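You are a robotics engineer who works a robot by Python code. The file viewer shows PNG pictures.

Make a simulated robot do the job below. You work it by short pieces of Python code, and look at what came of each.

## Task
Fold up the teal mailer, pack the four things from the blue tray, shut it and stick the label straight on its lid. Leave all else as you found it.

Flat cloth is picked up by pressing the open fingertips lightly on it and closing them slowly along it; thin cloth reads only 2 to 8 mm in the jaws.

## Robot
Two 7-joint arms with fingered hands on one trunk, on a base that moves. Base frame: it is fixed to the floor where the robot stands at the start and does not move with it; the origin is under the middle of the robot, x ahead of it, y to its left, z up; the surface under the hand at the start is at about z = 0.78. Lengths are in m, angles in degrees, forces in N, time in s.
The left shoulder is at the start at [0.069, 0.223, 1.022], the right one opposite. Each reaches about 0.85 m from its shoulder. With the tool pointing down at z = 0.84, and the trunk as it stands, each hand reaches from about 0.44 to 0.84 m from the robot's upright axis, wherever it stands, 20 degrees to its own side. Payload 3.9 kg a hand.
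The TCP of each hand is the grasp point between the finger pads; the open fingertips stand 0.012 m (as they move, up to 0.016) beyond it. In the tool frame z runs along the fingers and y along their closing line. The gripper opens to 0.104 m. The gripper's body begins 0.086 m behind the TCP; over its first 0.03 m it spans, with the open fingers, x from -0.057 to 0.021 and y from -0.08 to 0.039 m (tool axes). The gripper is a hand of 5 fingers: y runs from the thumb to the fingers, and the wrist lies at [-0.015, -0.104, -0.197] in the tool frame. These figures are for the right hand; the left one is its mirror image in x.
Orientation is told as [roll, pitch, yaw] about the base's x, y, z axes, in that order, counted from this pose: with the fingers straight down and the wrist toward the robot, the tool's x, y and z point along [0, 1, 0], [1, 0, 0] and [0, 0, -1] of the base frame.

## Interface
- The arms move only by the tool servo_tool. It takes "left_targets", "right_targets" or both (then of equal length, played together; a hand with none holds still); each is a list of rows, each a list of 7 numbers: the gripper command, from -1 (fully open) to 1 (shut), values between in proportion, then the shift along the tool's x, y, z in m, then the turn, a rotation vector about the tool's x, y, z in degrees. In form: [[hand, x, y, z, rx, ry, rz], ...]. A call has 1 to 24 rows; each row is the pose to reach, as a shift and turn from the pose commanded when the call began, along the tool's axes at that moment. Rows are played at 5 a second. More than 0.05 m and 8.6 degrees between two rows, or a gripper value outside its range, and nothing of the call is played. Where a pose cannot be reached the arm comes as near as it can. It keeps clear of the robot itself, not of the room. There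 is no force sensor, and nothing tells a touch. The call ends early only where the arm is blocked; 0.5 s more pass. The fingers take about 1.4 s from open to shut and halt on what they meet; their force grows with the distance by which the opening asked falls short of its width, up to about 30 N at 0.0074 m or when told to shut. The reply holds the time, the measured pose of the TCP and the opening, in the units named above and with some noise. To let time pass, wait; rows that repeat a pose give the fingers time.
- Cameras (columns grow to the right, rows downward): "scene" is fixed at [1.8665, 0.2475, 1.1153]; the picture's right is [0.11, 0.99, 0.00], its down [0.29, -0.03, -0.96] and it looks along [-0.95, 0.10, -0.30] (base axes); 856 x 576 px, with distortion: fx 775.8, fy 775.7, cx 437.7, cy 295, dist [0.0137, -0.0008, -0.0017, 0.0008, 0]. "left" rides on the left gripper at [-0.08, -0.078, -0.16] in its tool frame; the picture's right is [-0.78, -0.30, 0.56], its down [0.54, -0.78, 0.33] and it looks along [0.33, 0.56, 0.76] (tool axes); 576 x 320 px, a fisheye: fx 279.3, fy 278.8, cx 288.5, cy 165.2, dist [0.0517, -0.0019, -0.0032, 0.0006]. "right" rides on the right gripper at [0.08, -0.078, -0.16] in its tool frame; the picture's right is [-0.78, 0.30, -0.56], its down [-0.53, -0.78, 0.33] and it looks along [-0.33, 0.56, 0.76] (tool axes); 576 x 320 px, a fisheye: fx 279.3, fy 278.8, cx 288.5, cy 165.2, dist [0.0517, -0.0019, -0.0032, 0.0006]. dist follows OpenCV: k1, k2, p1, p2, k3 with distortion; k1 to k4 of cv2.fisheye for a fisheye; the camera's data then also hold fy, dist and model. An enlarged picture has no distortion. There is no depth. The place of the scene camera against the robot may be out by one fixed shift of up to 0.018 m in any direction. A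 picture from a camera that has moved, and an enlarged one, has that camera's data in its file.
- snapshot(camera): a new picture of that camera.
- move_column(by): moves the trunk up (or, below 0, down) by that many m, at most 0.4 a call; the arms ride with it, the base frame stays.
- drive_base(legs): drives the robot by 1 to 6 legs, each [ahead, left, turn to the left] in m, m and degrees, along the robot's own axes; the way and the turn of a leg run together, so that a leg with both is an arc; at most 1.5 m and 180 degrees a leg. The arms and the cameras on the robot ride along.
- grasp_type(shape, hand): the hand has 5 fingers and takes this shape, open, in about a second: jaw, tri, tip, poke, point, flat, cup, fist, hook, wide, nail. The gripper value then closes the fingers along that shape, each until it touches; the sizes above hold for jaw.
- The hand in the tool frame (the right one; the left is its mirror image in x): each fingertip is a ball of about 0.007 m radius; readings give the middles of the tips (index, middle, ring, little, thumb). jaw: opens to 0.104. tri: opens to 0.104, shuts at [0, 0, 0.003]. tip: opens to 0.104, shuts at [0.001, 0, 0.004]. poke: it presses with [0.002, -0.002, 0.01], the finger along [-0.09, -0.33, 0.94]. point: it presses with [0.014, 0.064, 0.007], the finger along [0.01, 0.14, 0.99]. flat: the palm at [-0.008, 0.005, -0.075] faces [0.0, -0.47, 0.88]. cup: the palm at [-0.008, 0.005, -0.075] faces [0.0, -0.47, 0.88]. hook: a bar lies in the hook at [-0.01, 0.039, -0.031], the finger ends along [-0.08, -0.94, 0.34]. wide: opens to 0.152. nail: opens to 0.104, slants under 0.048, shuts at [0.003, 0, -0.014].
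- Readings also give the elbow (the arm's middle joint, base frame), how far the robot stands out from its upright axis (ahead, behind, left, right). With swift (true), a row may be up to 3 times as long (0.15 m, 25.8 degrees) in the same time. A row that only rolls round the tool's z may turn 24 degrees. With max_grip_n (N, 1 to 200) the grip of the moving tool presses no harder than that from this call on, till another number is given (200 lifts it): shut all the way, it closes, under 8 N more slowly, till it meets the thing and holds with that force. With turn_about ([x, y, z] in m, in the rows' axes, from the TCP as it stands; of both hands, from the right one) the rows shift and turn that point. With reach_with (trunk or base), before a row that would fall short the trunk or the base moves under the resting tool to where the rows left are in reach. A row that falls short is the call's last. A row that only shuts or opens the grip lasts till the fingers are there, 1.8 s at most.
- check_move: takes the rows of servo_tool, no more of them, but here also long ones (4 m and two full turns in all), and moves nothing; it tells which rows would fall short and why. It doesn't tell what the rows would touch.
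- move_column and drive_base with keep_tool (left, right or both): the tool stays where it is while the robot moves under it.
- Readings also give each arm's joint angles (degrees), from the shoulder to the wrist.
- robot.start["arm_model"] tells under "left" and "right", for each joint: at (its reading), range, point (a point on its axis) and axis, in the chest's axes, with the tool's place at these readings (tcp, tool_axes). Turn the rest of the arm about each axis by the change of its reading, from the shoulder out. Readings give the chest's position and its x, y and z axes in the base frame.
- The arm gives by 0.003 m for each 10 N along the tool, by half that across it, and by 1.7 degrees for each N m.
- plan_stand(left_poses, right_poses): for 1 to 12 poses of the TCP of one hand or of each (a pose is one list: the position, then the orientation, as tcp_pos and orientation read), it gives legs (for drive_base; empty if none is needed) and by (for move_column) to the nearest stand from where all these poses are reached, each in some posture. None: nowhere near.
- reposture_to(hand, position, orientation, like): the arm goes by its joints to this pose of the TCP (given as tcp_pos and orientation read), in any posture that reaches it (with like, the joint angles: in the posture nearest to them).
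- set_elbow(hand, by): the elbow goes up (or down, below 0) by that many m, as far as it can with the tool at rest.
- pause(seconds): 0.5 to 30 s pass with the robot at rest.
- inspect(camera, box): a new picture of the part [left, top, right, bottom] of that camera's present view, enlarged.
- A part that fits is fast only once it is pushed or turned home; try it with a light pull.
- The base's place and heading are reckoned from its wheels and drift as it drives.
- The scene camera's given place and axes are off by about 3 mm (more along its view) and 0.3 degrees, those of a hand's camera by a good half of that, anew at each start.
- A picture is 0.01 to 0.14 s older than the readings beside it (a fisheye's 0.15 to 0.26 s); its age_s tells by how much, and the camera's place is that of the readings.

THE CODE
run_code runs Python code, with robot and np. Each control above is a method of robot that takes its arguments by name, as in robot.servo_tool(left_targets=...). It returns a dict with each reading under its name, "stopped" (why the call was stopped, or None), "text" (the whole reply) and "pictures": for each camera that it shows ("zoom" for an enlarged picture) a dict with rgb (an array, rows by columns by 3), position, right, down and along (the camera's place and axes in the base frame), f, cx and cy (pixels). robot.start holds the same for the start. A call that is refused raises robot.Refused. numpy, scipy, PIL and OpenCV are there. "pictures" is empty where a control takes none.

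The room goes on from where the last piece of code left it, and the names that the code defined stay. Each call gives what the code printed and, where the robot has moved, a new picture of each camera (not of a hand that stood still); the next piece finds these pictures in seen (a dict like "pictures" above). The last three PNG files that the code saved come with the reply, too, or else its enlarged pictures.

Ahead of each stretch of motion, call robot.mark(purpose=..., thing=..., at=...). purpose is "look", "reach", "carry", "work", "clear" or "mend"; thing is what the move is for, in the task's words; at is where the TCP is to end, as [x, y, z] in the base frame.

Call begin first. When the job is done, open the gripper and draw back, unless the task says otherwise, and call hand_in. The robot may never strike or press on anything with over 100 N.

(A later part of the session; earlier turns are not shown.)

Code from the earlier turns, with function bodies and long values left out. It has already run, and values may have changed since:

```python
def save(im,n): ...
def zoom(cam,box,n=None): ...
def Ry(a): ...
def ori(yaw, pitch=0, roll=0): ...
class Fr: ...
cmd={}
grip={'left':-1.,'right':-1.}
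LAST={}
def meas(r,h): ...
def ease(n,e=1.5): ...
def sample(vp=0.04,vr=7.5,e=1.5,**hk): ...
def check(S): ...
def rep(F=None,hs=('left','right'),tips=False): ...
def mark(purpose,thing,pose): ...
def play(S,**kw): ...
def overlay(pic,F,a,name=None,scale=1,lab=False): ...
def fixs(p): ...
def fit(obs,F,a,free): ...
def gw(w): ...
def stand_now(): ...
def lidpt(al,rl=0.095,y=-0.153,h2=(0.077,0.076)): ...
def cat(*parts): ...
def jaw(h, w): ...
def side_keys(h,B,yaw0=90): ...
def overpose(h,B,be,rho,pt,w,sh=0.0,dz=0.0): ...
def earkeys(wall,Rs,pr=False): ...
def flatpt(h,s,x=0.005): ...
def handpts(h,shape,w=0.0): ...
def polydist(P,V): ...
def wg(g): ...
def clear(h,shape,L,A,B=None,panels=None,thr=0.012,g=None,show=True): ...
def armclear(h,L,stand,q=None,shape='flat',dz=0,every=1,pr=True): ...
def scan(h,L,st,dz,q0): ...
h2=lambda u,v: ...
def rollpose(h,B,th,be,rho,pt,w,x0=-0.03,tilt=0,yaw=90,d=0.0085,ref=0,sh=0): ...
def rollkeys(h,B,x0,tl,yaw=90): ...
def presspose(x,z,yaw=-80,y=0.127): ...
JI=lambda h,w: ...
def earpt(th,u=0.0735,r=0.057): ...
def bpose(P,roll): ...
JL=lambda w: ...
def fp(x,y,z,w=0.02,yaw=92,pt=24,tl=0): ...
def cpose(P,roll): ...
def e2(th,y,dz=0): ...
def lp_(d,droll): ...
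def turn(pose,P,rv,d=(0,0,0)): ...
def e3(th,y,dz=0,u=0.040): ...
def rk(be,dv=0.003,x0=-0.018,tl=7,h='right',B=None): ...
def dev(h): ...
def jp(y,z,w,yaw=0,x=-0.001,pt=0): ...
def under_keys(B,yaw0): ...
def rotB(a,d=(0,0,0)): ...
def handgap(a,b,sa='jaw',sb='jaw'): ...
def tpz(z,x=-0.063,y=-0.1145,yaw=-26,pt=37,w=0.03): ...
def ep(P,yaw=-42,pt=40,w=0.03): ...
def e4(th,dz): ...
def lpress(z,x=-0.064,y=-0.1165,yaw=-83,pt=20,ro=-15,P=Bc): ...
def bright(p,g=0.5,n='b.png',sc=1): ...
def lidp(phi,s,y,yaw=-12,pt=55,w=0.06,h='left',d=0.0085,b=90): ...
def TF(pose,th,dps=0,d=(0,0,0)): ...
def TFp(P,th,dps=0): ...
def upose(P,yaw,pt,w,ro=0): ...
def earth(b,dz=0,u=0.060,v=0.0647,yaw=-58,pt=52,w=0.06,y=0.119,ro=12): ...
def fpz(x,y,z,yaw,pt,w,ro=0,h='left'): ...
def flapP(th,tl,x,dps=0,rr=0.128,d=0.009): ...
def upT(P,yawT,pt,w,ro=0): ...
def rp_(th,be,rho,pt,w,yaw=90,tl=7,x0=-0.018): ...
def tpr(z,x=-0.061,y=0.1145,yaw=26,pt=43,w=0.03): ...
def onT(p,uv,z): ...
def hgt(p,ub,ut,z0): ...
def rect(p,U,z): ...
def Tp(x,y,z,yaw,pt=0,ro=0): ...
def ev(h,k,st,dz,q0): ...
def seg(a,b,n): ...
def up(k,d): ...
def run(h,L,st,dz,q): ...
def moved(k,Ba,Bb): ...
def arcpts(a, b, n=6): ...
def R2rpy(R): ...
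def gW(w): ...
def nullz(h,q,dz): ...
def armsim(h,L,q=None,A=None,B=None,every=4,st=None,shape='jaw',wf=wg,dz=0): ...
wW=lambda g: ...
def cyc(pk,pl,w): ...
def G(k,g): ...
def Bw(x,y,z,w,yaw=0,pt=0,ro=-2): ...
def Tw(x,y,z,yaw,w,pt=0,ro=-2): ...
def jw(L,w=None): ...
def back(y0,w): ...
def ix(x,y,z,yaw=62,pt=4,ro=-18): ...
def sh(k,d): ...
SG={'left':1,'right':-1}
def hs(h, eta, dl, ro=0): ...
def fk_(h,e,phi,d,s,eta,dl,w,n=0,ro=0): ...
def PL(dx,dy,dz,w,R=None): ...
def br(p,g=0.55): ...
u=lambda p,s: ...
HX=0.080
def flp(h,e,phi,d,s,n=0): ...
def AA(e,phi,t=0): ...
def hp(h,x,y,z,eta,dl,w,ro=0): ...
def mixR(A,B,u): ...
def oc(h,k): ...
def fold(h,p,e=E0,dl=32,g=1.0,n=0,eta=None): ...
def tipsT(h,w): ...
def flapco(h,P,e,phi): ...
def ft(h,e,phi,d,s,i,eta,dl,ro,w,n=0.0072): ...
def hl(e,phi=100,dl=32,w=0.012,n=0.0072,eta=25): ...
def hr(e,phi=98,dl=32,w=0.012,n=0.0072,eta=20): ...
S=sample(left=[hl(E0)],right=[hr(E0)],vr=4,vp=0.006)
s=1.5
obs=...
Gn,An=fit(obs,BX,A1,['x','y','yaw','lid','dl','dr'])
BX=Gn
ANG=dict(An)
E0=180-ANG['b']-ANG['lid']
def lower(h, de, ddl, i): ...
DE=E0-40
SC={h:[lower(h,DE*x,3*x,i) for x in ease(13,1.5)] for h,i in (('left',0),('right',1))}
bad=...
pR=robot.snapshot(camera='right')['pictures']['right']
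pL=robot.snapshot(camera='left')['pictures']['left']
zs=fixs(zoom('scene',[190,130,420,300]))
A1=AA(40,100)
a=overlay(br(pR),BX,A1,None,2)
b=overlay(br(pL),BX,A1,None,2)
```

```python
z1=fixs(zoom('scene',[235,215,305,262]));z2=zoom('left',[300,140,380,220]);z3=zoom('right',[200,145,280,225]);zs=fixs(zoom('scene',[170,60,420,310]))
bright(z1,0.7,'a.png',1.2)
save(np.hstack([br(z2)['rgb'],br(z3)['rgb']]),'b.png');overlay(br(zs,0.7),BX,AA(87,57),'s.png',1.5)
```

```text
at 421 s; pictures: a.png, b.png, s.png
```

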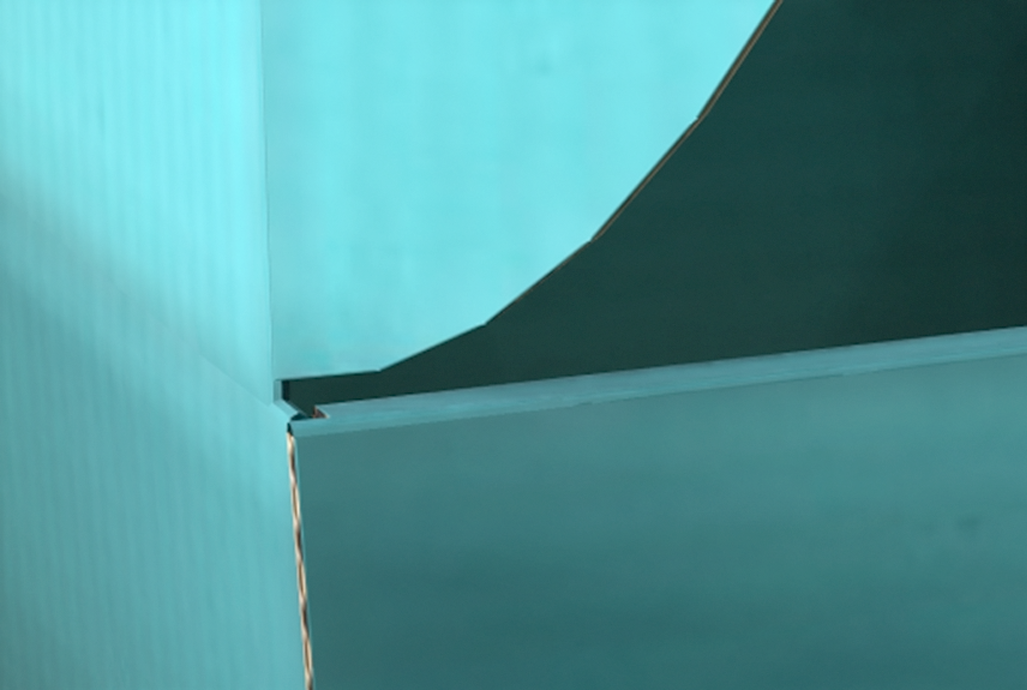

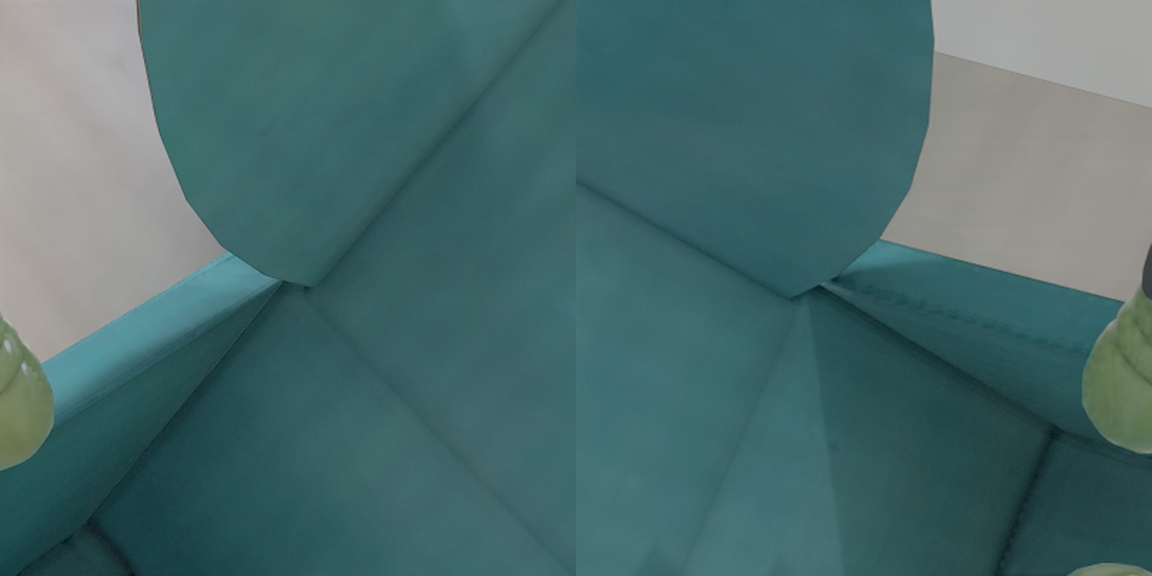

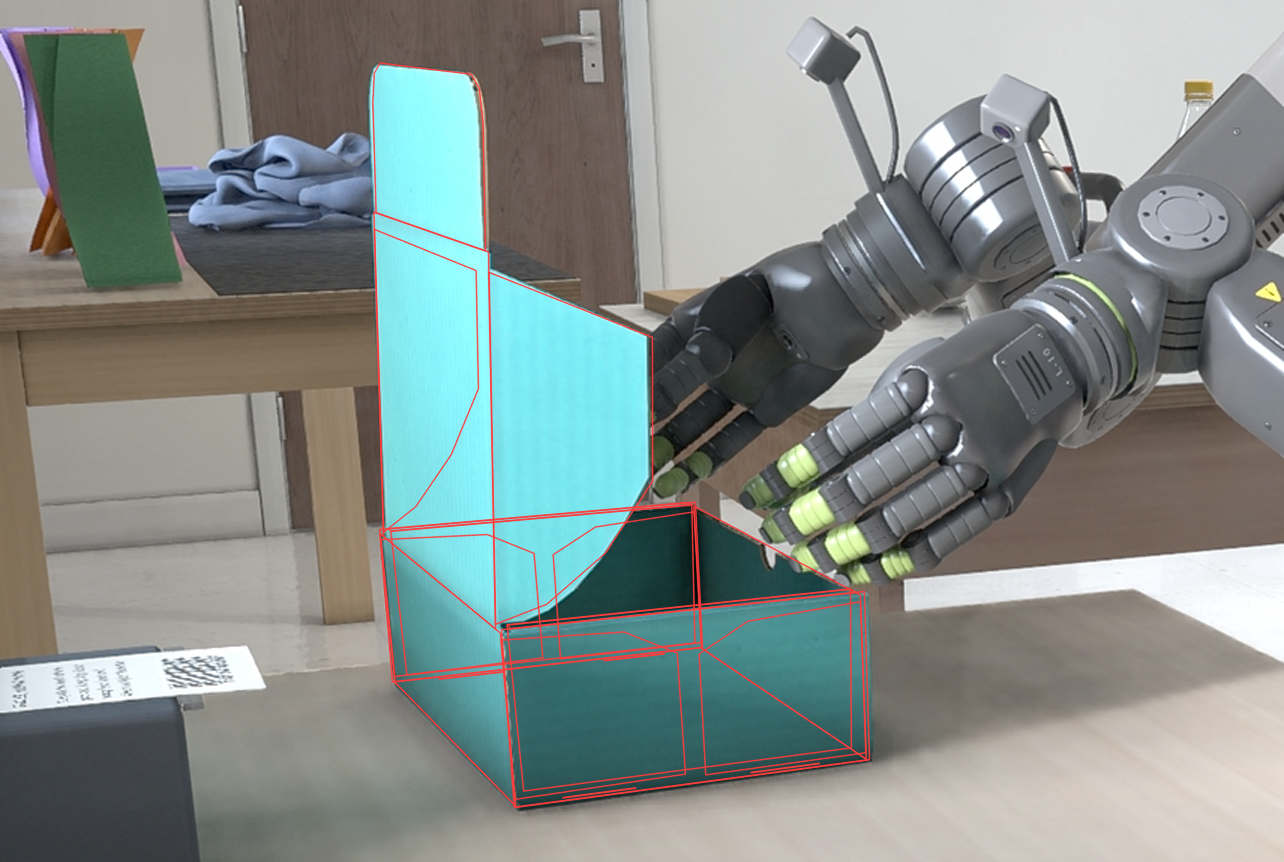

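```python
s=1.5
obs=[(zs,u((516,807),s),'sl',0),(zs,u((502,631),s),'sl',1),(zs,u((864,594),s),'sl',2),(zs,u((870,758),s),'sl',3),(zs,u((380,533),s),'sr',2),(zs,u((393,683),s),'sr',3),(zs,u((696,507),s),'sr',1),(zs,u((489,252),s),'lid',2),(zs,u((374,214),s),'lid',1),(zs,u((646,337),s),'dl',4),
(pR,u((212,221),2),'lid',1),(pR,u((403,180),2),'dr',4),(pR,u((493,262),2),'dr',3),(pL,(349,74),'dl',4),(pL,(320,125),'dl',3),(pR,u((775,473),2),'sr',0),(pL,u((422,546),2),'sl',3)]
Gn,An=fit(obs[:-2],BX,AA(87,55),['x','y','yaw','lid','dl','dr'])
BX=Gn;ANG=dict(An);E0=180-ANG['b']-ANG['lid'];print(E0)
PH={'left':ANG['dl'],'right':ANG['dr']}
OFF={'left':np.array([1.3,-1,0])/1000,'right':np.array([-1,-3.5,0.5])/1000}
def pk(h,e,phi,d,eta,w,dl=32,s=0.118,ro=-8): return oc(h,fk_(h,e,phi,d,s,eta,dl,w,0,ro))
KK={h:[pk(h,E0,PH[h]+12,0.115,36,0.032,s=0.098),pk(h,E0,PH[h]+2,0.095,42,0.034,s=0.114),pk(h,E0,PH[h],0.068,44,0.032),pk(h,E0,PH[h],0.040,44,0.024)] for h in SG}
S=sample(**KK,vp=0.03);check(S)
for h in SG:
    print(h);clear(h,'jaw',[(k[0]+BX.R@OFF[h],*k[1:]) for k in S[h]],ANG,thr=0.008);armsim(h,S[h],every=0)
```

```text
fit {'x': -0.1, 'y': 0.1, 'yaw': -0.0, 'lid': -0.0, 'dl': -1.9, 'dr': -0.5} -> {'lid': 3.9, 'dl': 53.1, 'dr': 54.5} T [0.3375 0.176 ] 3.8 res [-0.8 -0.  -0.3 -0.7  0.1 -1.3 -0.3  0.6 -0.1 -1.9 -0.2 -0.8 -0.2 -2.8
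 -0.3 -0.2  0.  -1.1  0.9  0.3 -1.3  0.9  0.2 -0.6  0.4  0.4  1.1 -1.3
 -1.   0.4]
87.02752706582832
check(7 rows): every row is in reach
left
  6 ['dl-fing 8']
 => left rows 7 margin 21 err 0.000 sign 133 box 159 table 54 jump 9
right
 => right rows 7 margin 19 err 0.000 sign 512 box 155 table 120 jump 7
at 421 s; pictures: scene
```

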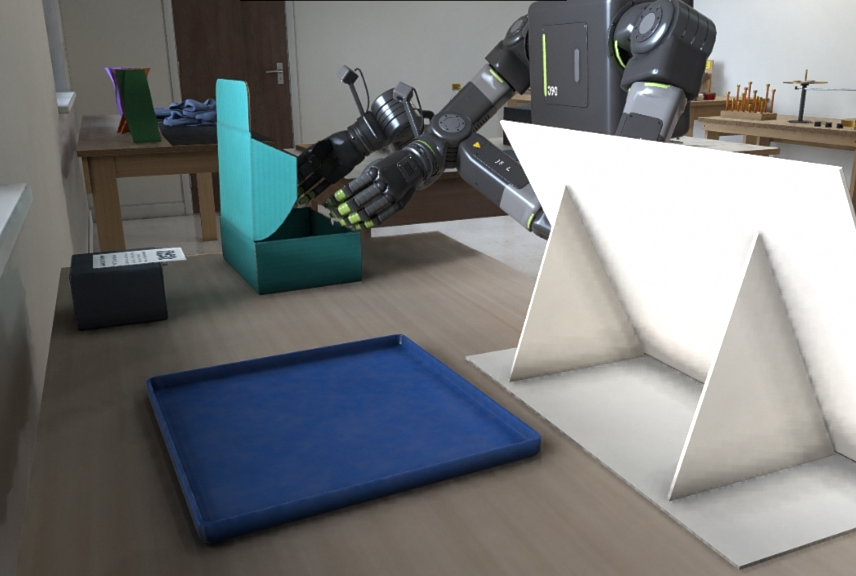

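```python
S=sample(**KK,vp=0.022)
mark('mend','teal mailer lid flaps',S['right'][-1])
r=play(S);rep(BX)
def showco(e=None,ph=None):
    for h in SG:
        p,R=meas(LAST,h);print(h,(flapco(h,BX.l(np.vstack([p+np.array(LAST[h+'_fingertips'])@R.T,p+0.003*R[:,2]])),e or E0,(ph or PH)[h])*1000).round(0).tolist())
showco()
```

```text
left t 423.4 tcp [ 40.1 135.5 193.6] dev mm [ 1.3 -0.3 -0.4] deg 0.2 w 0.0245 q [ 43  23 -28 107   6 -80 110] elb [-0.02  0.5   0.12]
right t 423.4 tcp [  40.7 -134.   194.9] dev mm [ 0.1 -3.5  1.5] deg 0.2 w 0.0263 q [ 57  30 -48 100  18 -70 120] elb [ 0.   -0.21  0.19]
left [[35.0, 119.0, 20.0], [45.0, 104.0, 19.0], [58.0, 93.0, 17.0], [76.0, 88.0, 20.0], [42.0, 121.0, -17.0], [40.0, 118.0, 1.0]]
right [[35.0, 120.0, 20.0], [43.0, 107.0, 20.0], [57.0, 95.0, 18.0], [75.0, 90.0, 20.0], [41.0, 122.0, -16.0], [39.0, 119.0, 1.0]]
at 423 s; pictures: scene, right, left
```

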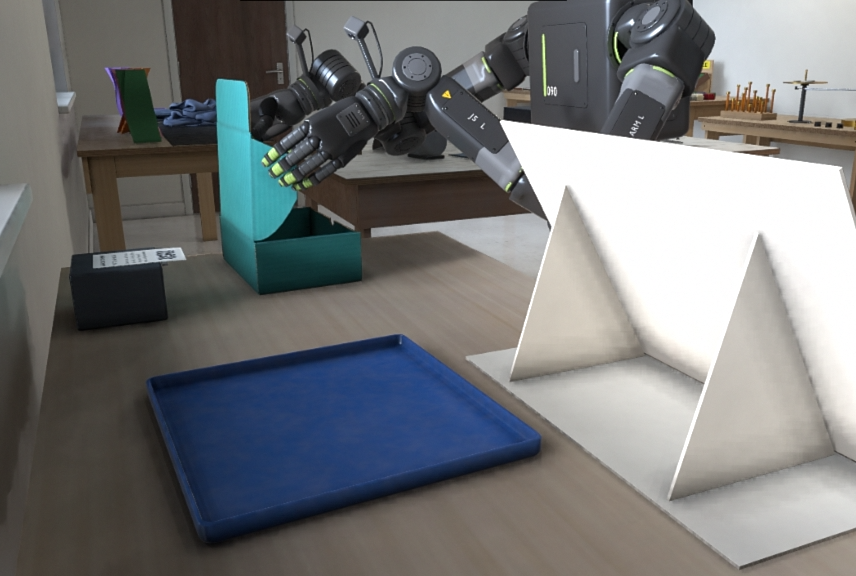

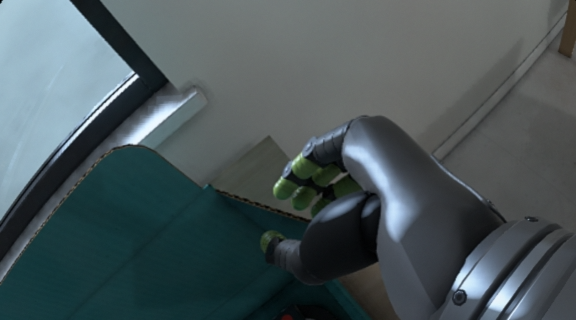

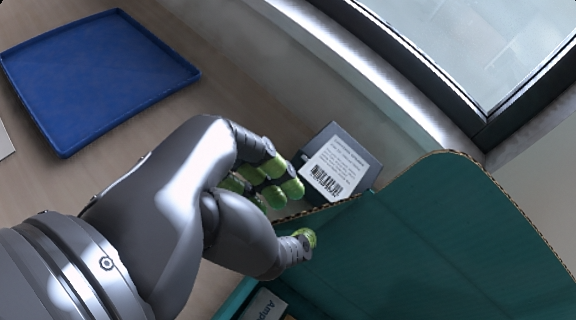

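```python
zLab3=zoom('left',[285,115,395,215])
def pg(h,e,phi,eta=22,dl=32): return G(pk(h,e,phi,0.040,eta,0,dl),1.0)
S=cat(dict(left=[pg('left',E0,PH['left'],44)],right=[pg('right',E0,PH['right'],44)]))
for h in SG: S[h]=[G((*cmd[h],0),1.0)]
xs=ease(12,1.5)
for h in SG:
    for x in xs:
        f=min(1,x/0.72);e=E0-(E0-73)*np.clip((x-0.6)/0.4,0,1)
        S[h].append(pg(h,e,PH[h]+(100-PH[h])*f,44-22*f))
print(handgap(S['left'][-1],S['right'][-1]));check(S)
mark('work','teal mailer lid flaps',S['right'][-1])
r=play(S,max_grip_n=12);rep(BX);showco(73,{'left':100,'right':100})
def look(A,box=[170,60,420,310]):
    global pR,pL,zs
    pR=robot.snapshot(camera='right')['pictures']['right'];pL=robot.snapshot(camera='left')['pictures']['left'];zs=fixs(zoom('scene',box))
    a=overlay(br(pR),BX,A,None,2);b=overlay(br(pL),BX,A,None,2)
    save(np.vstack([a[160:],b[160:]]),'rl.png');overlay(br(zs,0.7),BX,A,'s.png',1.5)
look(AA(73,100))
```

```text
(54, 'wrist', 'wrist')
check(13 rows): every row is in reach
left t 427.9 tcp [  6.5 105.2 181.6] dev mm [2.4 1.2 2.5] deg 1.1 w 0.0 q [  43   10  -38  107  -22 -101  127] elb [-0.01  0.42  0.11]
right t 427.9 tcp [   6.2 -105.1  181.4] dev mm [-0.2 -5.6  2.8] deg 0.6 w 0.0008 q [ 56  17 -54 103  -5 -96 139] elb [ 0.02 -0.15  0.17]
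left [[30.0, 122.0, 7.0], [43.0, 111.0, 10.0], [58.0, 104.0, 11.0], [75.0, 102.0, 20.0], [40.0, 122.0, -5.0], [38.0, 120.0, 2.0]]
right [[30.0, 123.0, 6.0], [43.0, 111.0, 8.0], [60.0, 104.0, 10.0], [77.0, 103.0, 19.0], [42.0, 123.0, -7.0], [38.0, 120.0, 2.0]]
at 428 s; pictures: scene, right, left, rl.png, s.png
```

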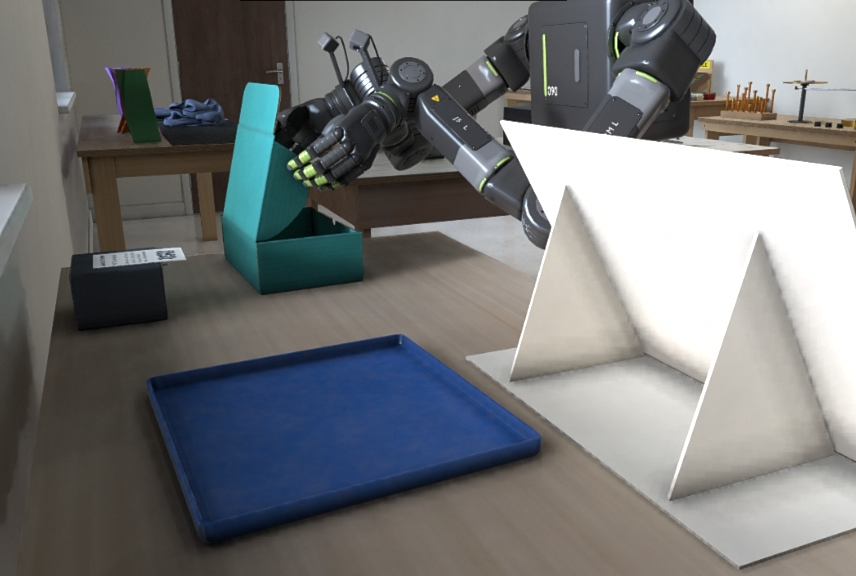

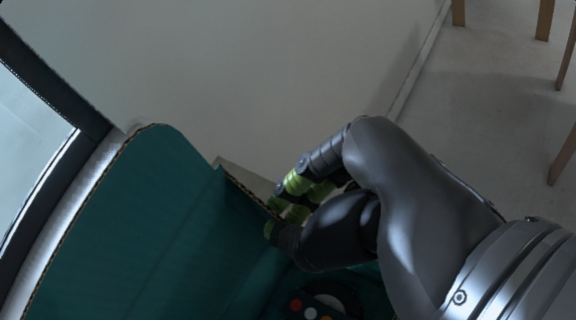

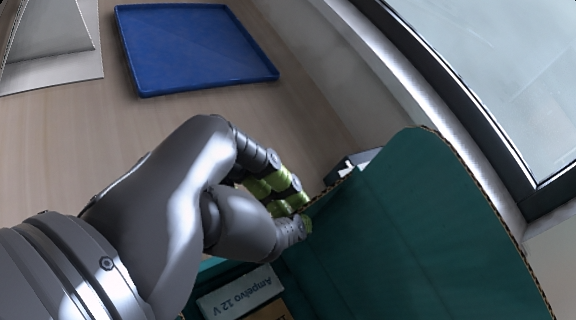

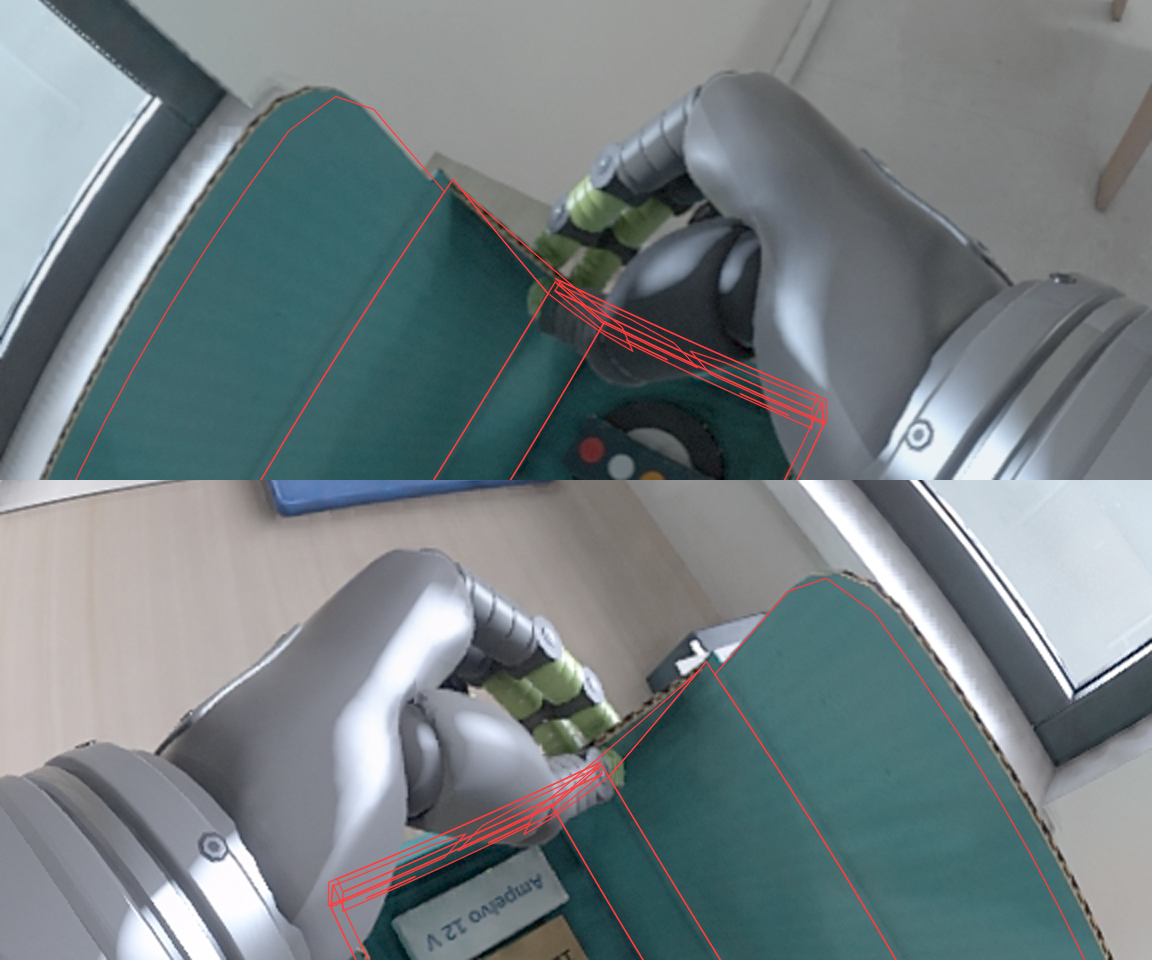

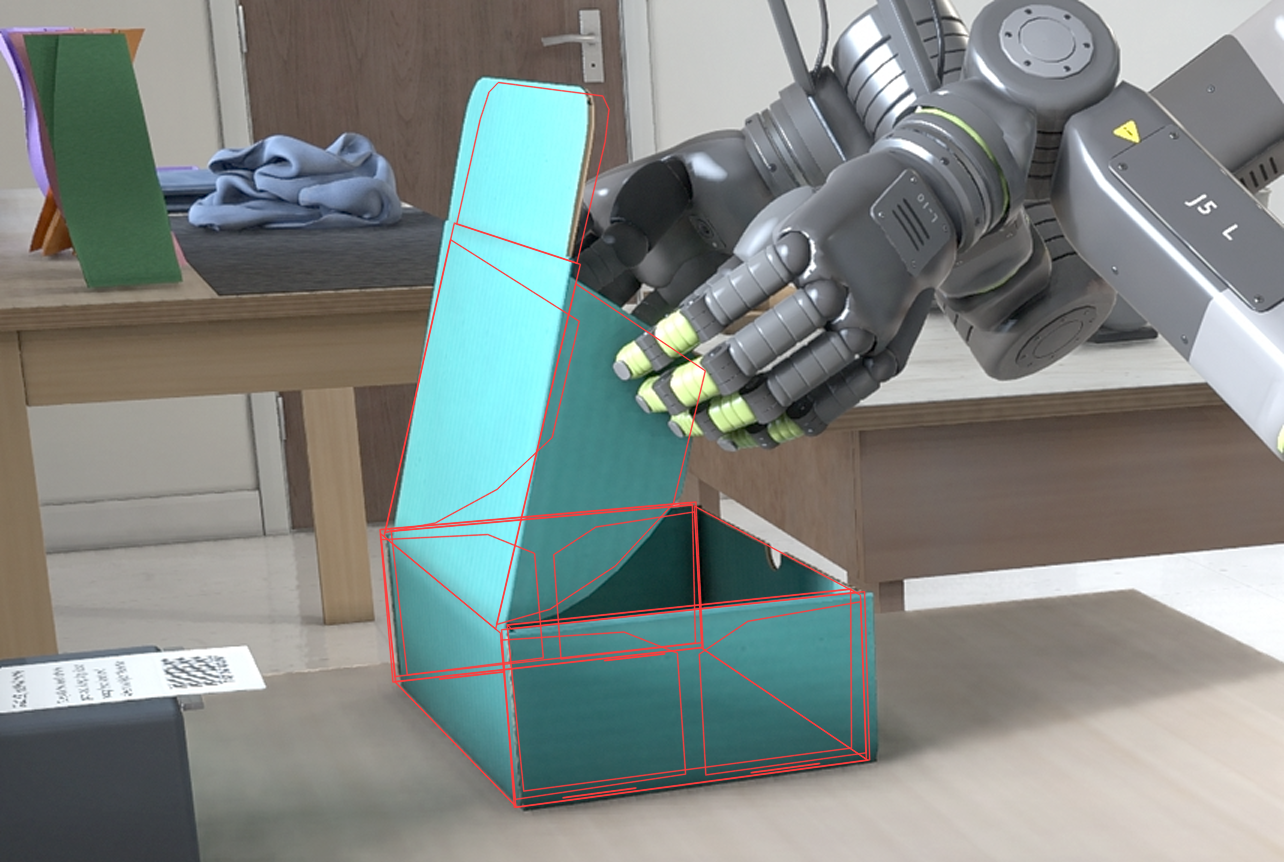

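```python
s=1.5
obs=[(zs,u((524,809),s),'sl',0),(zs,u((510,631),s),'sl',1),(zs,u((872,594),s),'sl',2),(zs,u((877,759),s),'sl',3),(zs,u((388,533),s),'sr',2),(zs,u((400,683),s),'sr',3),(zs,u((701,507),s),'sr',1),(zs,u((573,261),s),'lid',2),(zs,u((447,222),s),'lid',1),
(pR,u((440,331),2),'lid',1),(pL,u((714,333),2),'lid',2),(pL,u((590,426),2),'dl',(4,5)),(pR,u((535,421),2),'dr',(4,5)),(pR,u((490,382),2),'dr',(4,5)),(pL,u((650,386),2),'dl',(4,5))]
Gn,An=fit(obs,BX,AA(75,100),['x','y','yaw','lid','dl','dr'])
BXo=BX;BX=Gn;ANG=dict(An);E1=180-ANG['b']-ANG['lid'];print(E1);showco(E1,{'left':ANG['dl'],'right':ANG['dr']});rep(BX,tips=True)
```

```text
fit {'x': -3.1, 'y': 1.3, 'yaw': 0.1, 'lid': -0.6, 'dl': -4.2, 'dr': 0.1} -> {'lid': 15.3, 'dl': 95.8, 'dr': 100.1} T [0.3344 0.177 ] 3.9 res [-0.6 -0.9  0.  -0.8  0.1 -1.4  0.1  0.  -0.7 -1.9 -0.4 -0.8  0.3 -2.8
 -0.2 -0.5 -0.2 -1.3 -0.   1.6 -0.2 -0.3  0.3  0.  -0.1 -0.7]
75.5763563207885
left [[33.0, 119.0, 4.0], [45.0, 108.0, 5.0], [60.0, 100.0, 6.0], [78.0, 98.0, 13.0], [42.0, 119.0, -9.0], [40.0, 117.0, -2.0]]
right [[32.0, 120.0, 8.0], [45.0, 108.0, 10.0], [61.0, 100.0, 11.0], [79.0, 99.0, 21.0], [44.0, 120.0, -5.0], [41.0, 117.0, 4.0]]
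left t 427.9 tcp [  9.8 104.  181.6] dev mm [2.4 1.2 2.5] deg 1.1 w 0.0 q [  43   10  -38  107  -22 -101  127] elb [-0.01  0.42  0.11]
   tips [[18.1, 109.8, 183.4], [8.9, 109.9, 169.7], [-3.1, 108.5, 158.6], [-20.7, 114.3, 151.5], [10.2, 96.0, 181.4]]
right t 427.9 tcp [   9.1 -106.4  181.4] dev mm [-0.2 -5.6  2.8] deg 0.6 w 0.0008 q [ 56  17 -54 103  -5 -96 139] elb [ 0.02 -0.15  0.17]
   tips [[18.0, -111.1, 184.6], [8.4, -110.5, 169.2], [-5.5, -109.4, 157.8], [-23.3, -115.5, 152.0], [8.7, -96.3, 181.8]]
at 428 s; pictures: none, as the robot has not moved
```

```python
def lower2(h,de,ddl,dy):
    p,R=meas(LAST,h);F=np.array(LAST[h+'_fingertips']);tip=0.5*F[4]+0.2*F[0]+0.3*F[1];P=BX.l(p+R@tip);o=p-cmd[h][0]
    Hg=np.array([HX,0,0.0762]);Pn=Hg+Ry(-de)@(P-Hg)-[0,SG[h]*dy,0];Rn=BX.R@Ry(-ddl)@BX.R.T@cmd[h][1]
    return (BX.w(Pn)-Rn@cmd[h][1].T@R@tip-o,Rn,grip[h])
DE=E1-39.5
SC={h:[lower2(h,DE*x,2*x,0.001*min(1,3*x)) for x in ease(11,1.5)] for h in SG}
for h in SG:
    armsim(h,SC[h],A=AA(40,98),every=0)
    clear(h,'jaw',[(SC[h][-1][0]+meas(LAST,h)[0]-cmd[h][0],*SC[h][-1][1:])],AA(40,100),thr=0.015)
print(handgap(SC['left'][-1],SC['right'][-1]))
mark('work','teal mailer lid',SC['right'][-1])
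r=play(SC);rep(BX,tips=True);look(AA(40,100),[190,130,420,300])
```

```text
=> left rows 11 margin 15 err 0.000 sign 186 box 73 table 24 jump 1
  0 ['f-fing 10', 'efl-fing 11', 'dl-fing -3', 'sl-fing 6', 'rl-fing 6', 'il-fing 7']
 => right rows 11 margin 18 err 0.000 sign 502 box 71 table 71 jump 2
  0 ['f-fing 9', 'efr-fing 10', 'dr-thumb -5', 'sr-fing 5', 'rr-fing 5', 'ir-fing 7']
(52, 'wrist', 'wrist')
left t 430.6 tcp [-40.4 104.3 120.8] dev mm [-0.7  2.6  1.7] deg 0.8 w 0.0 q [ 32  13 -43 113 -29 -98 134] elb [-0.06  0.44  0.07]
   tips [[-32.1, 110.1, 122.9], [-40.7, 109.3, 108.5], [-54.0, 110.6, 97.4], [-70.0, 114.8, 89.9], [-39.5, 97.0, 119.9]]
right t 430.6 tcp [ -38.3 -102.9  120.9] dev mm [-0.6 -3.1  2.9] deg 0.5 w 0.0007 q [ 46  21 -59 110 -13 -95 146] elb [-0.02 -0.16  0.12]
   tips [[-29.7, -108.2, 123.2], [-39.1, -106.1, 109.5], [-51.8, -104.4, 97.3], [-69.6, -112.2, 90.3], [-38.4, -94.0, 121.6]]
at 431 s; pictures: scene, right, left, rl.png, s.png
```

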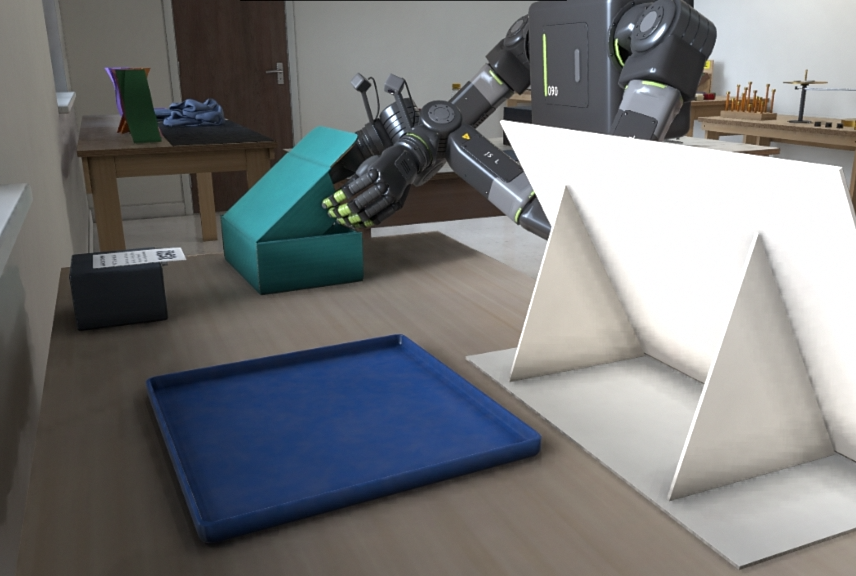

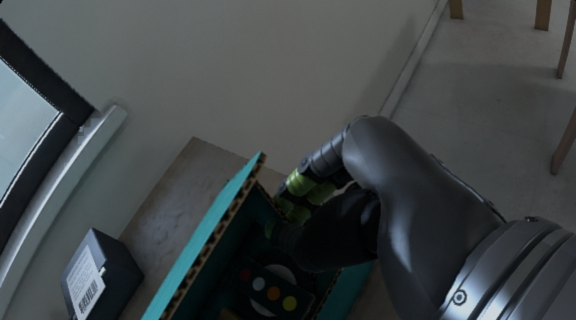

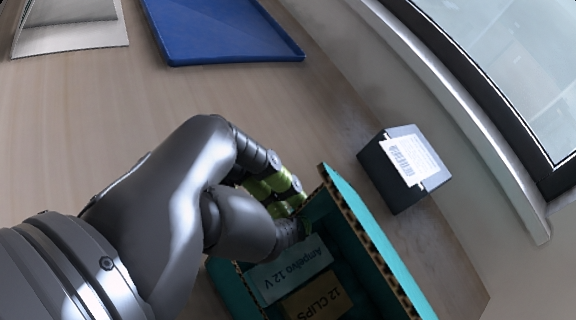

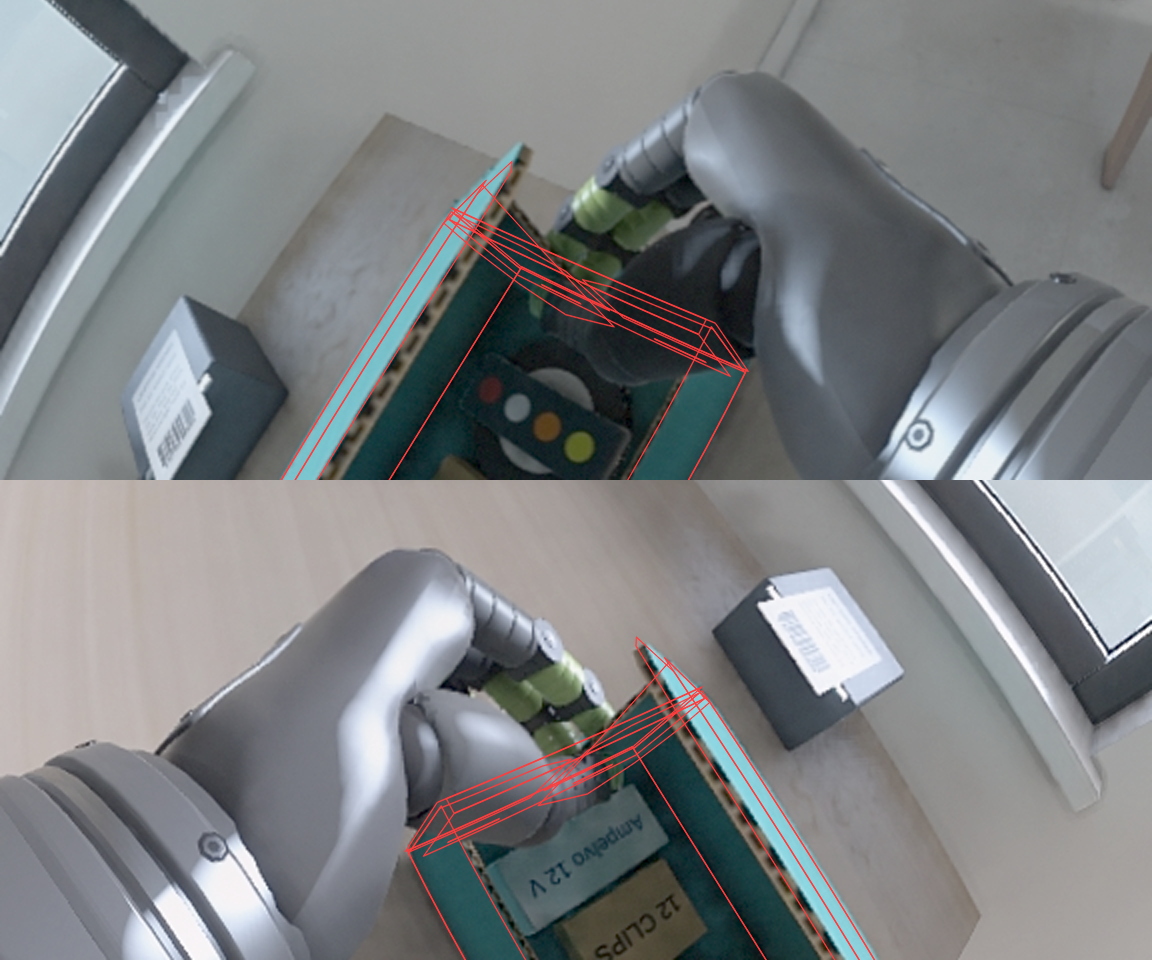

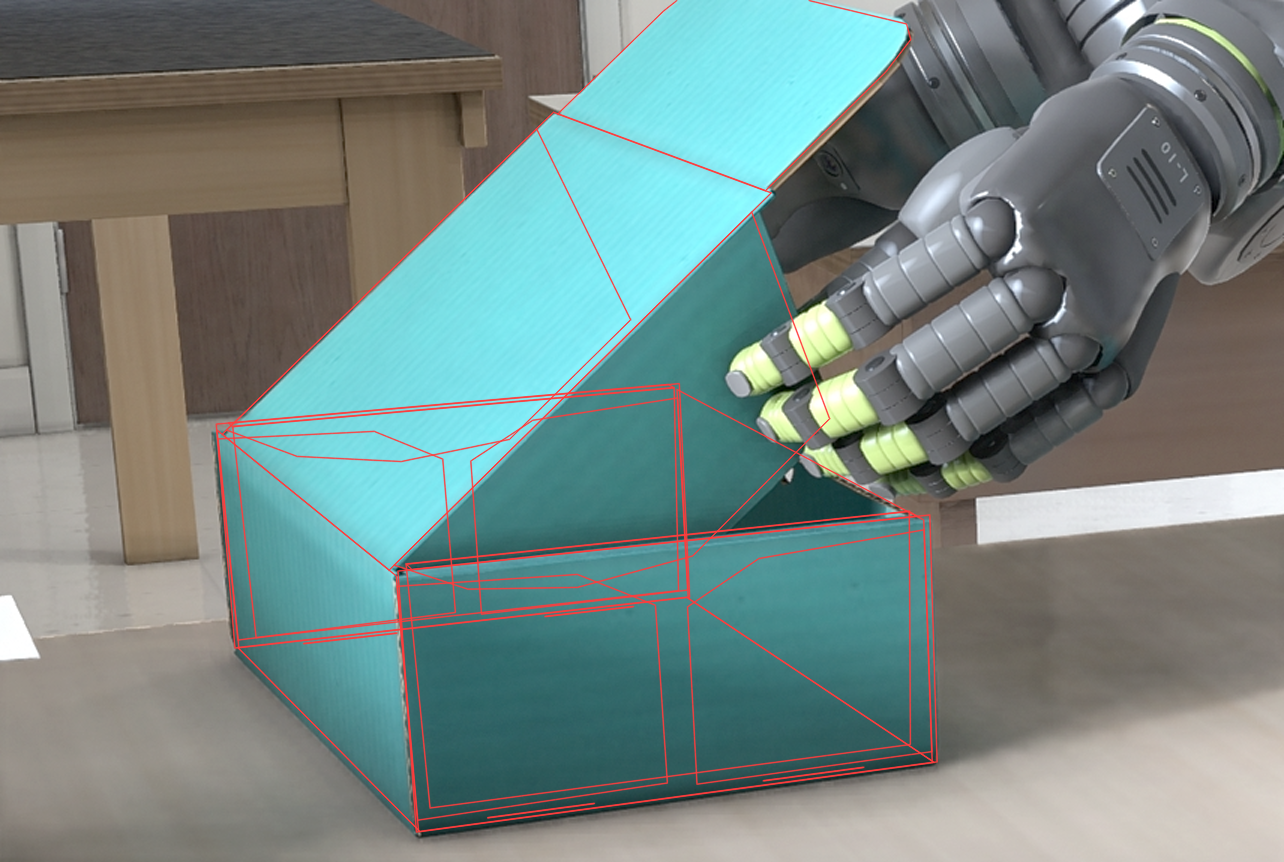

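```python
zLab4=zoom('left',[350,115,460,220]);zLab5=zoom('right',[50,220,155,319])
s=1.5
obs=[(zs,u((419,835),s),'sl',0),(zs,u((400,573),s),'sl',1),(zs,u((929,520),s),'sl',2),(zs,u((937,763),s),'sl',3),(zs,u((214,432),s),'sr',2),(zs,u((233,650),s),'sr',3),(zs,u((773,194),s),'lid',2),(zs,u((553,112),s),'lid',1),(pR,u((748,531),2),'sr',0),(pL,u((408,531),2),'sl',3)]
Gn,An=fit(obs,BX,AA(40,97),['x','y','yaw','lid'])
BX=Gn;ANG=dict(An,dl=97,dr=90);E2=180-ANG['b']-ANG['lid'];print(E2)
def lidpt(e,s,y,n=0):
    e=np.radians(e);return np.array([HX-s*np.cos(e)+n*np.sin(e),y,0.0762+s*np.sin(e)+n*np.cos(e)])
def tuckpt(e,t,a,y,n=0):
    f=np.radians(e-t);return lidpt(e,0.154,y)+np.array([-a*np.cos(f)+n*np.sin(f),0,a*np.sin(f)+n*np.cos(f)])
OFF={'left':np.array([0,1,1])/1000,'right':np.array([-0.5,-3,2])/1000}
def thr_(e,n=0.0083,s=0.128,y=-0.072,eta=80,dl=47,ro=-22,w=0.006): return oc('right',(*BX.pose(lidpt(e,s,y,n),hs('right',eta,dl,ro),tipsT('right',w)[4]),gw(w)))
c=cmd['right'];bx=lambda k,d,g=None,R=None:(k[0]+BX.R@np.array(d,float),k[1] if R is None else R,k[2] if g is None else g)
KR=[bx(c,[-0.028,-0.004,0.014],gw(0.026)),bx(c,[-0.036,-0.045,0.036],gw(0.02),BX.R@hs('right',40,33,-12)),bx(c,[-0.01,-0.058,0.066],gw(0.01),BX.R@hs('right',68,42,-18)),thr_(E2,0.028,y=-0.105,eta=78),thr_(E2,0.016,y=-0.078),thr_(E2)]
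S1=cat(dict(right=[G((*c,0),gw(0.026))]),dict(right=KR,vp=0.025));S1['right']=S1['right'][1:] if len(S1['right'])>0 and False else S1['right']
check(S1);real=lambda h,L:[(k[0]+BX.R@OFF[h],*k[1:]) for k in L]
clear('right','jaw',real('right',S1['right']),ANG,thr=0.009);armsim('right',S1['right']);print([handgap((*cmd['left'],1),k)[0] for k in S1['right']])
```

```text
fit {'x': 0.4, 'y': 0.6, 'yaw': 0.2, 'lid': 0.2} -> {'lid': 51.1} T [0.3347 0.1777] 4.1 res [-0.6 -0.8 -0.4 -0.5  0.3 -1.6  0.1 -0.4  0.1 -2.5 -0.1 -0.6 -0.1 -0.1
 -0.2  0.4 -1.  -0.1 -1.5 -0.4]
39.80807457086844
check(16 rows): every row is in reach
  0 ['f-fing 8', 'dr-fing -6', 'sr-fing 4', 'rr-fing 4', 'ir-fing 7']
  1 ['dr-fing 1', 'sr-fing 6', 'rr-fing 6']
  2 ['dr-fing 4', 'sr-fing 8', 'rr-fing 8']
  3 ['dr-fing 4']
  14 ['lid-fing -6', 'dr-fing -4']
  15 ['lid-fing -8', 'tuck-thumb 6', 'dr-fing -5']
   0 [ 44  20 -58 109 -15 -94 144] m21 elb [-0.03 -0.16  0.12] wr [0.1  0.1  0.22] sign505 box101
   4 [ 38  19 -51 117 -18 -96 136] m18 elb [-0.05 -0.15  0.1 ] wr [0.08 0.09 0.23] sign521 box130
   8 [ 42  36 -34 120  27 -80 110] m24 elb [-0.06 -0.25  0.15] wr [ 0.11 -0.05  0.3 ] sign617 box164
   12 [ 59  30 -40  95  46 -77  86] m38 elb [ 0.01 -0.22  0.2 ] wr [ 0.22 -0.05  0.34] sign602 box130
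   15 [ 60  25 -45  93  45 -76  86] m38 elb [ 0.02 -0.19  0.2 ] wr [ 0.22 -0.    0.32] sign554 box90
 => right rows 16 margin 18 err 0.000 sign 505 box 90 table 101 jump 12
[52, 52, 52, 53, 65, 112, 158, 187, 203, 213, 218, 211, 200, 184, 160, 150]
at 431 s; pictures: scene, 784_zoom.png, 785_zoom.png
```

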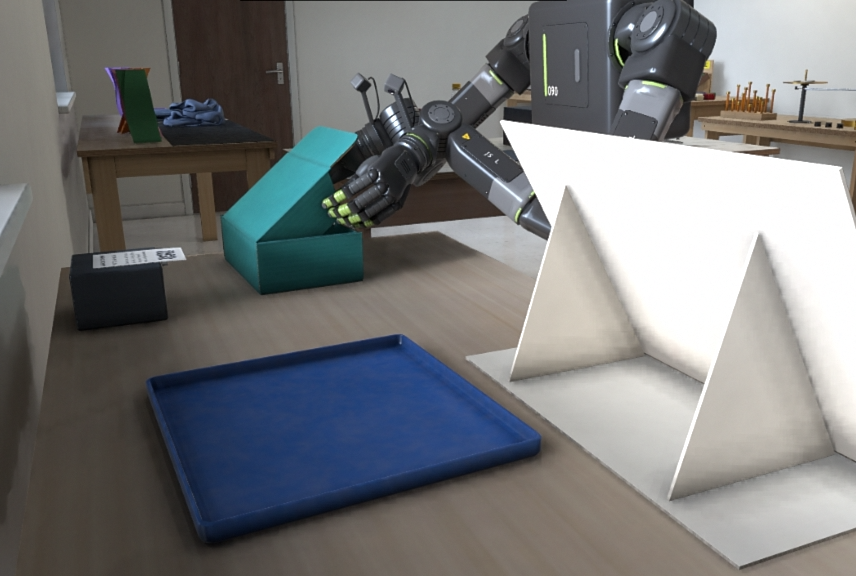

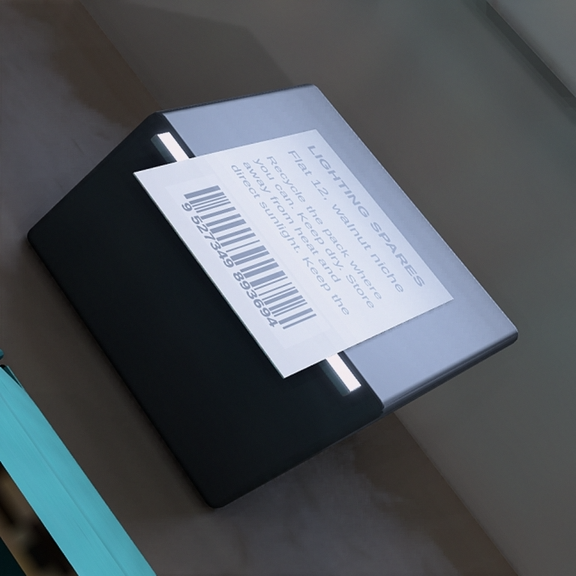

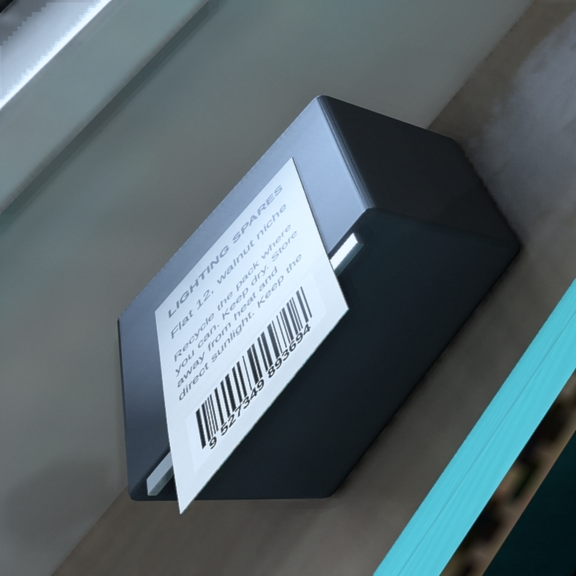

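```python
for eta,dl,ro in [(80,47,-22),(80,55,-22),(80,60,-30),(85,60,-35),(80,60,-15),(70,60,-25),(90,55,-38),(90,65,-38),(80,70,-30)]:
    R=hs('right',eta,dl,ro);P,r_,nm=handpts('right','jaw',0.01);out=[]
    for e in (39.8,20,0):
        n=np.array([np.sin(np.radians(e)),0,np.cos(np.radians(e))]);t=tipsT('right',0.01)@R.T@n;allp=(P@R.T@n-r_+0.007)
        out.append((((t-t.min())*1000).round().astype(int).tolist(),int((allp.min()-t.min())*1000)))
    k=(BX.w(lidpt(39.8,0.125,-0.06,0.012)),BX.R@R);q,e_,m,sg,W=ev('right',k,stand_now(),0,np.array([60,25,-45,93,45,-76,86.]))
    print((eta,dl,ro),out,q.round().astype(int),m.round())
```

```text
(80, 47, -22) [([31, 17, 5, 0, 17], 0), ([27, 13, 3, 0, 21], 1), ([20, 8, 0, 0, 22], 0)] [ 61  24 -46  94  44 -77  89] 38.0
(80, 55, -22) [([26, 13, 3, 0, 13], 0), ([21, 9, 0, 0, 15], 0), ([16, 6, 0, 2, 18], 0)] [ 66  22 -50  92  42 -83  88] 32.0
(80, 60, -30) [([25, 12, 3, 0, 14], 1), ([19, 7, 0, 1, 15], 0), ([12, 4, 0, 5, 16], 0)] [ 70  18 -53  89  40 -92  94] 23.0
(85, 60, -35) [([25, 12, 2, 0, 14], 1), ([18, 7, 0, 1, 15], 0), ([12, 4, 0, 5, 16], 0)] [ 71  18 -53  86  43 -93  93] 22.0
(80, 60, -15) [([20, 9, 1, 0, 5], 0), ([18, 7, 0, 2, 10], 0), ([14, 5, 0, 4, 15], 0)] [ 67  22 -52  92  41 -82  82] 33.0
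(70, 60, -25) [([28, 15, 4, 0, 17], 1), ([20, 8, 0, 0, 15], 0), ([13, 4, 0, 4, 16], 0)] [ 69  18 -54  91  35 -94 101] 21.0
(90, 55, -38) [([26, 13, 3, 0, 16], 1), ([19, 8, 0, 0, 17], 0), ([13, 5, 0, 4, 19], 0)] [ 69  19 -50  85  47 -89  90] 26.0
(90, 65, -38) [([20, 8, 0, 0, 9], 0), ([15, 5, 0, 3, 12], 0), ([9, 2, 0, 7, 14], 0)] [ 73  16 -55  83  43 -95  89] 20.0
(80, 70, -30) [([19, 8, 0, 0, 7], 0), ([14, 5, 0, 4, 9], 0), ([7, 1, 0, 8, 10], 0)] [ 74  15 -58  85  38 -98  92] 17.0
at 431 s; pictures: none, as the robot has not moved
```

```python
def thr_(e,n=0.0083,s=0.122,y=-0.062,eta=78,dl=60,ro=-17,w=0.008): return oc('right',(*BX.pose(lidpt(e,s,y,n),hs('right',eta,dl,ro),tipsT('right',w)[2]),gw(w)))
KR=[bx(c,[-0.028,-0.004,0.014],gw(0.026)),bx(c,[-0.036,-0.045,0.036],gw(0.02),BX.R@hs('right',40,35,-12)),bx(c,[-0.005,-0.055,0.072],gw(0.01),BX.R@hs('right',66,50,-15)),thr_(E2,0.027,y=-0.112,dl=57,eta=75),thr_(E2,0.018,y=-0.07),thr_(E2,0.009)]
S1=cat(dict(right=[G((*c,0),gw(0.026))]),dict(right=KR,vp=0.025))
check(S1);clear('right','jaw',real('right',S1['right']),ANG,thr=0.009);armsim('right',S1['right'],every=0)
def tl(e,t,a=0.056,n=0.0083,y=0.03,yaw=-8,pt=25,w=0.045): return oc('left',(*BX.pose(tuckpt(e,t,a,y,n),ori(yaw,pt),tipsT('left',w)[1]),gw(w)))
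for e,t,pt in ((E2,0,22),(E2,30,26),(E2,60,32),(34,90,38),(28,105,42)):
    k=tl(e,t,pt=pt);print(e,t,BX.l(k[0]).round(3),handgap(k,thr_(e)));clear('left','jaw',real('left',[k]),AA(e,90,t),thr=0.015)
    q,e_,m,sg,W=ev('left',k,stand_now(),0,np.array([45,30,-30,100,30,-60,40.]));print('   ',q.round(),m.round(),round(sg,3),W[3].round(2))
```

```text
check(18 rows): every row is in reach
  0 ['f-fing 8', 'dr-fing -6', 'sr-fing 4', 'rr-fing 4', 'ir-fing 7']
  1 ['dr-fing 1', 'sr-fing 6', 'rr-fing 6']
  2 ['dr-fing 4', 'sr-fing 8', 'rr-fing 8']
  3 ['dr-fing 4']
  16 ['lid-fing 8']
  17 ['lid-fing 0']
 => right rows 18 margin 18 err 0.000 sign 484 box 89 table 101 jump 11
39.80807457086844 0 [-0.106  0.022  0.209] (41, 'fing', 'thumb')
  0 ['tuck-fing -1']
    [  54.   15.  -49.  124.    5. -105.   51.] 10.0 0.161 [0.03 0.45 0.16]
39.80807457086844 30 [-0.122  0.022  0.182] (51, 'fing', 'thumb')
  0 ['tuck-fing 0']
    [  47.   16.  -51.  128.   -5. -101.   50.] 14.0 0.162 [-0.    0.45  0.13]
39.80807457086844 60 [-0.122  0.022  0.15 ] (60, 'fing', 'thumb')
  0 ['tuck-fing 0']
    [ 36.  17. -53. 128. -18. -91.  50.] 16.0 0.168 [-0.05  0.46  0.09]
34 90 [-0.113  0.022  0.105] (65, 'fing', 'thumb')
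  0 ['tuck-fing 0']
    [ 25.  17. -51. 123. -31. -74.  52.] 21.0 0.188 [-0.1   0.46  0.06]
28 105 [-0.103  0.022  0.078] (61, 'fing', 'thumb')
  0 ['f-fing 11', 'tuck-fing 0']
    [ 19.  16. -49. 118. -39. -63.  56.] 26.0 0.209 [-0.13  0.46  0.05]
at 431 s; pictures: scene
```

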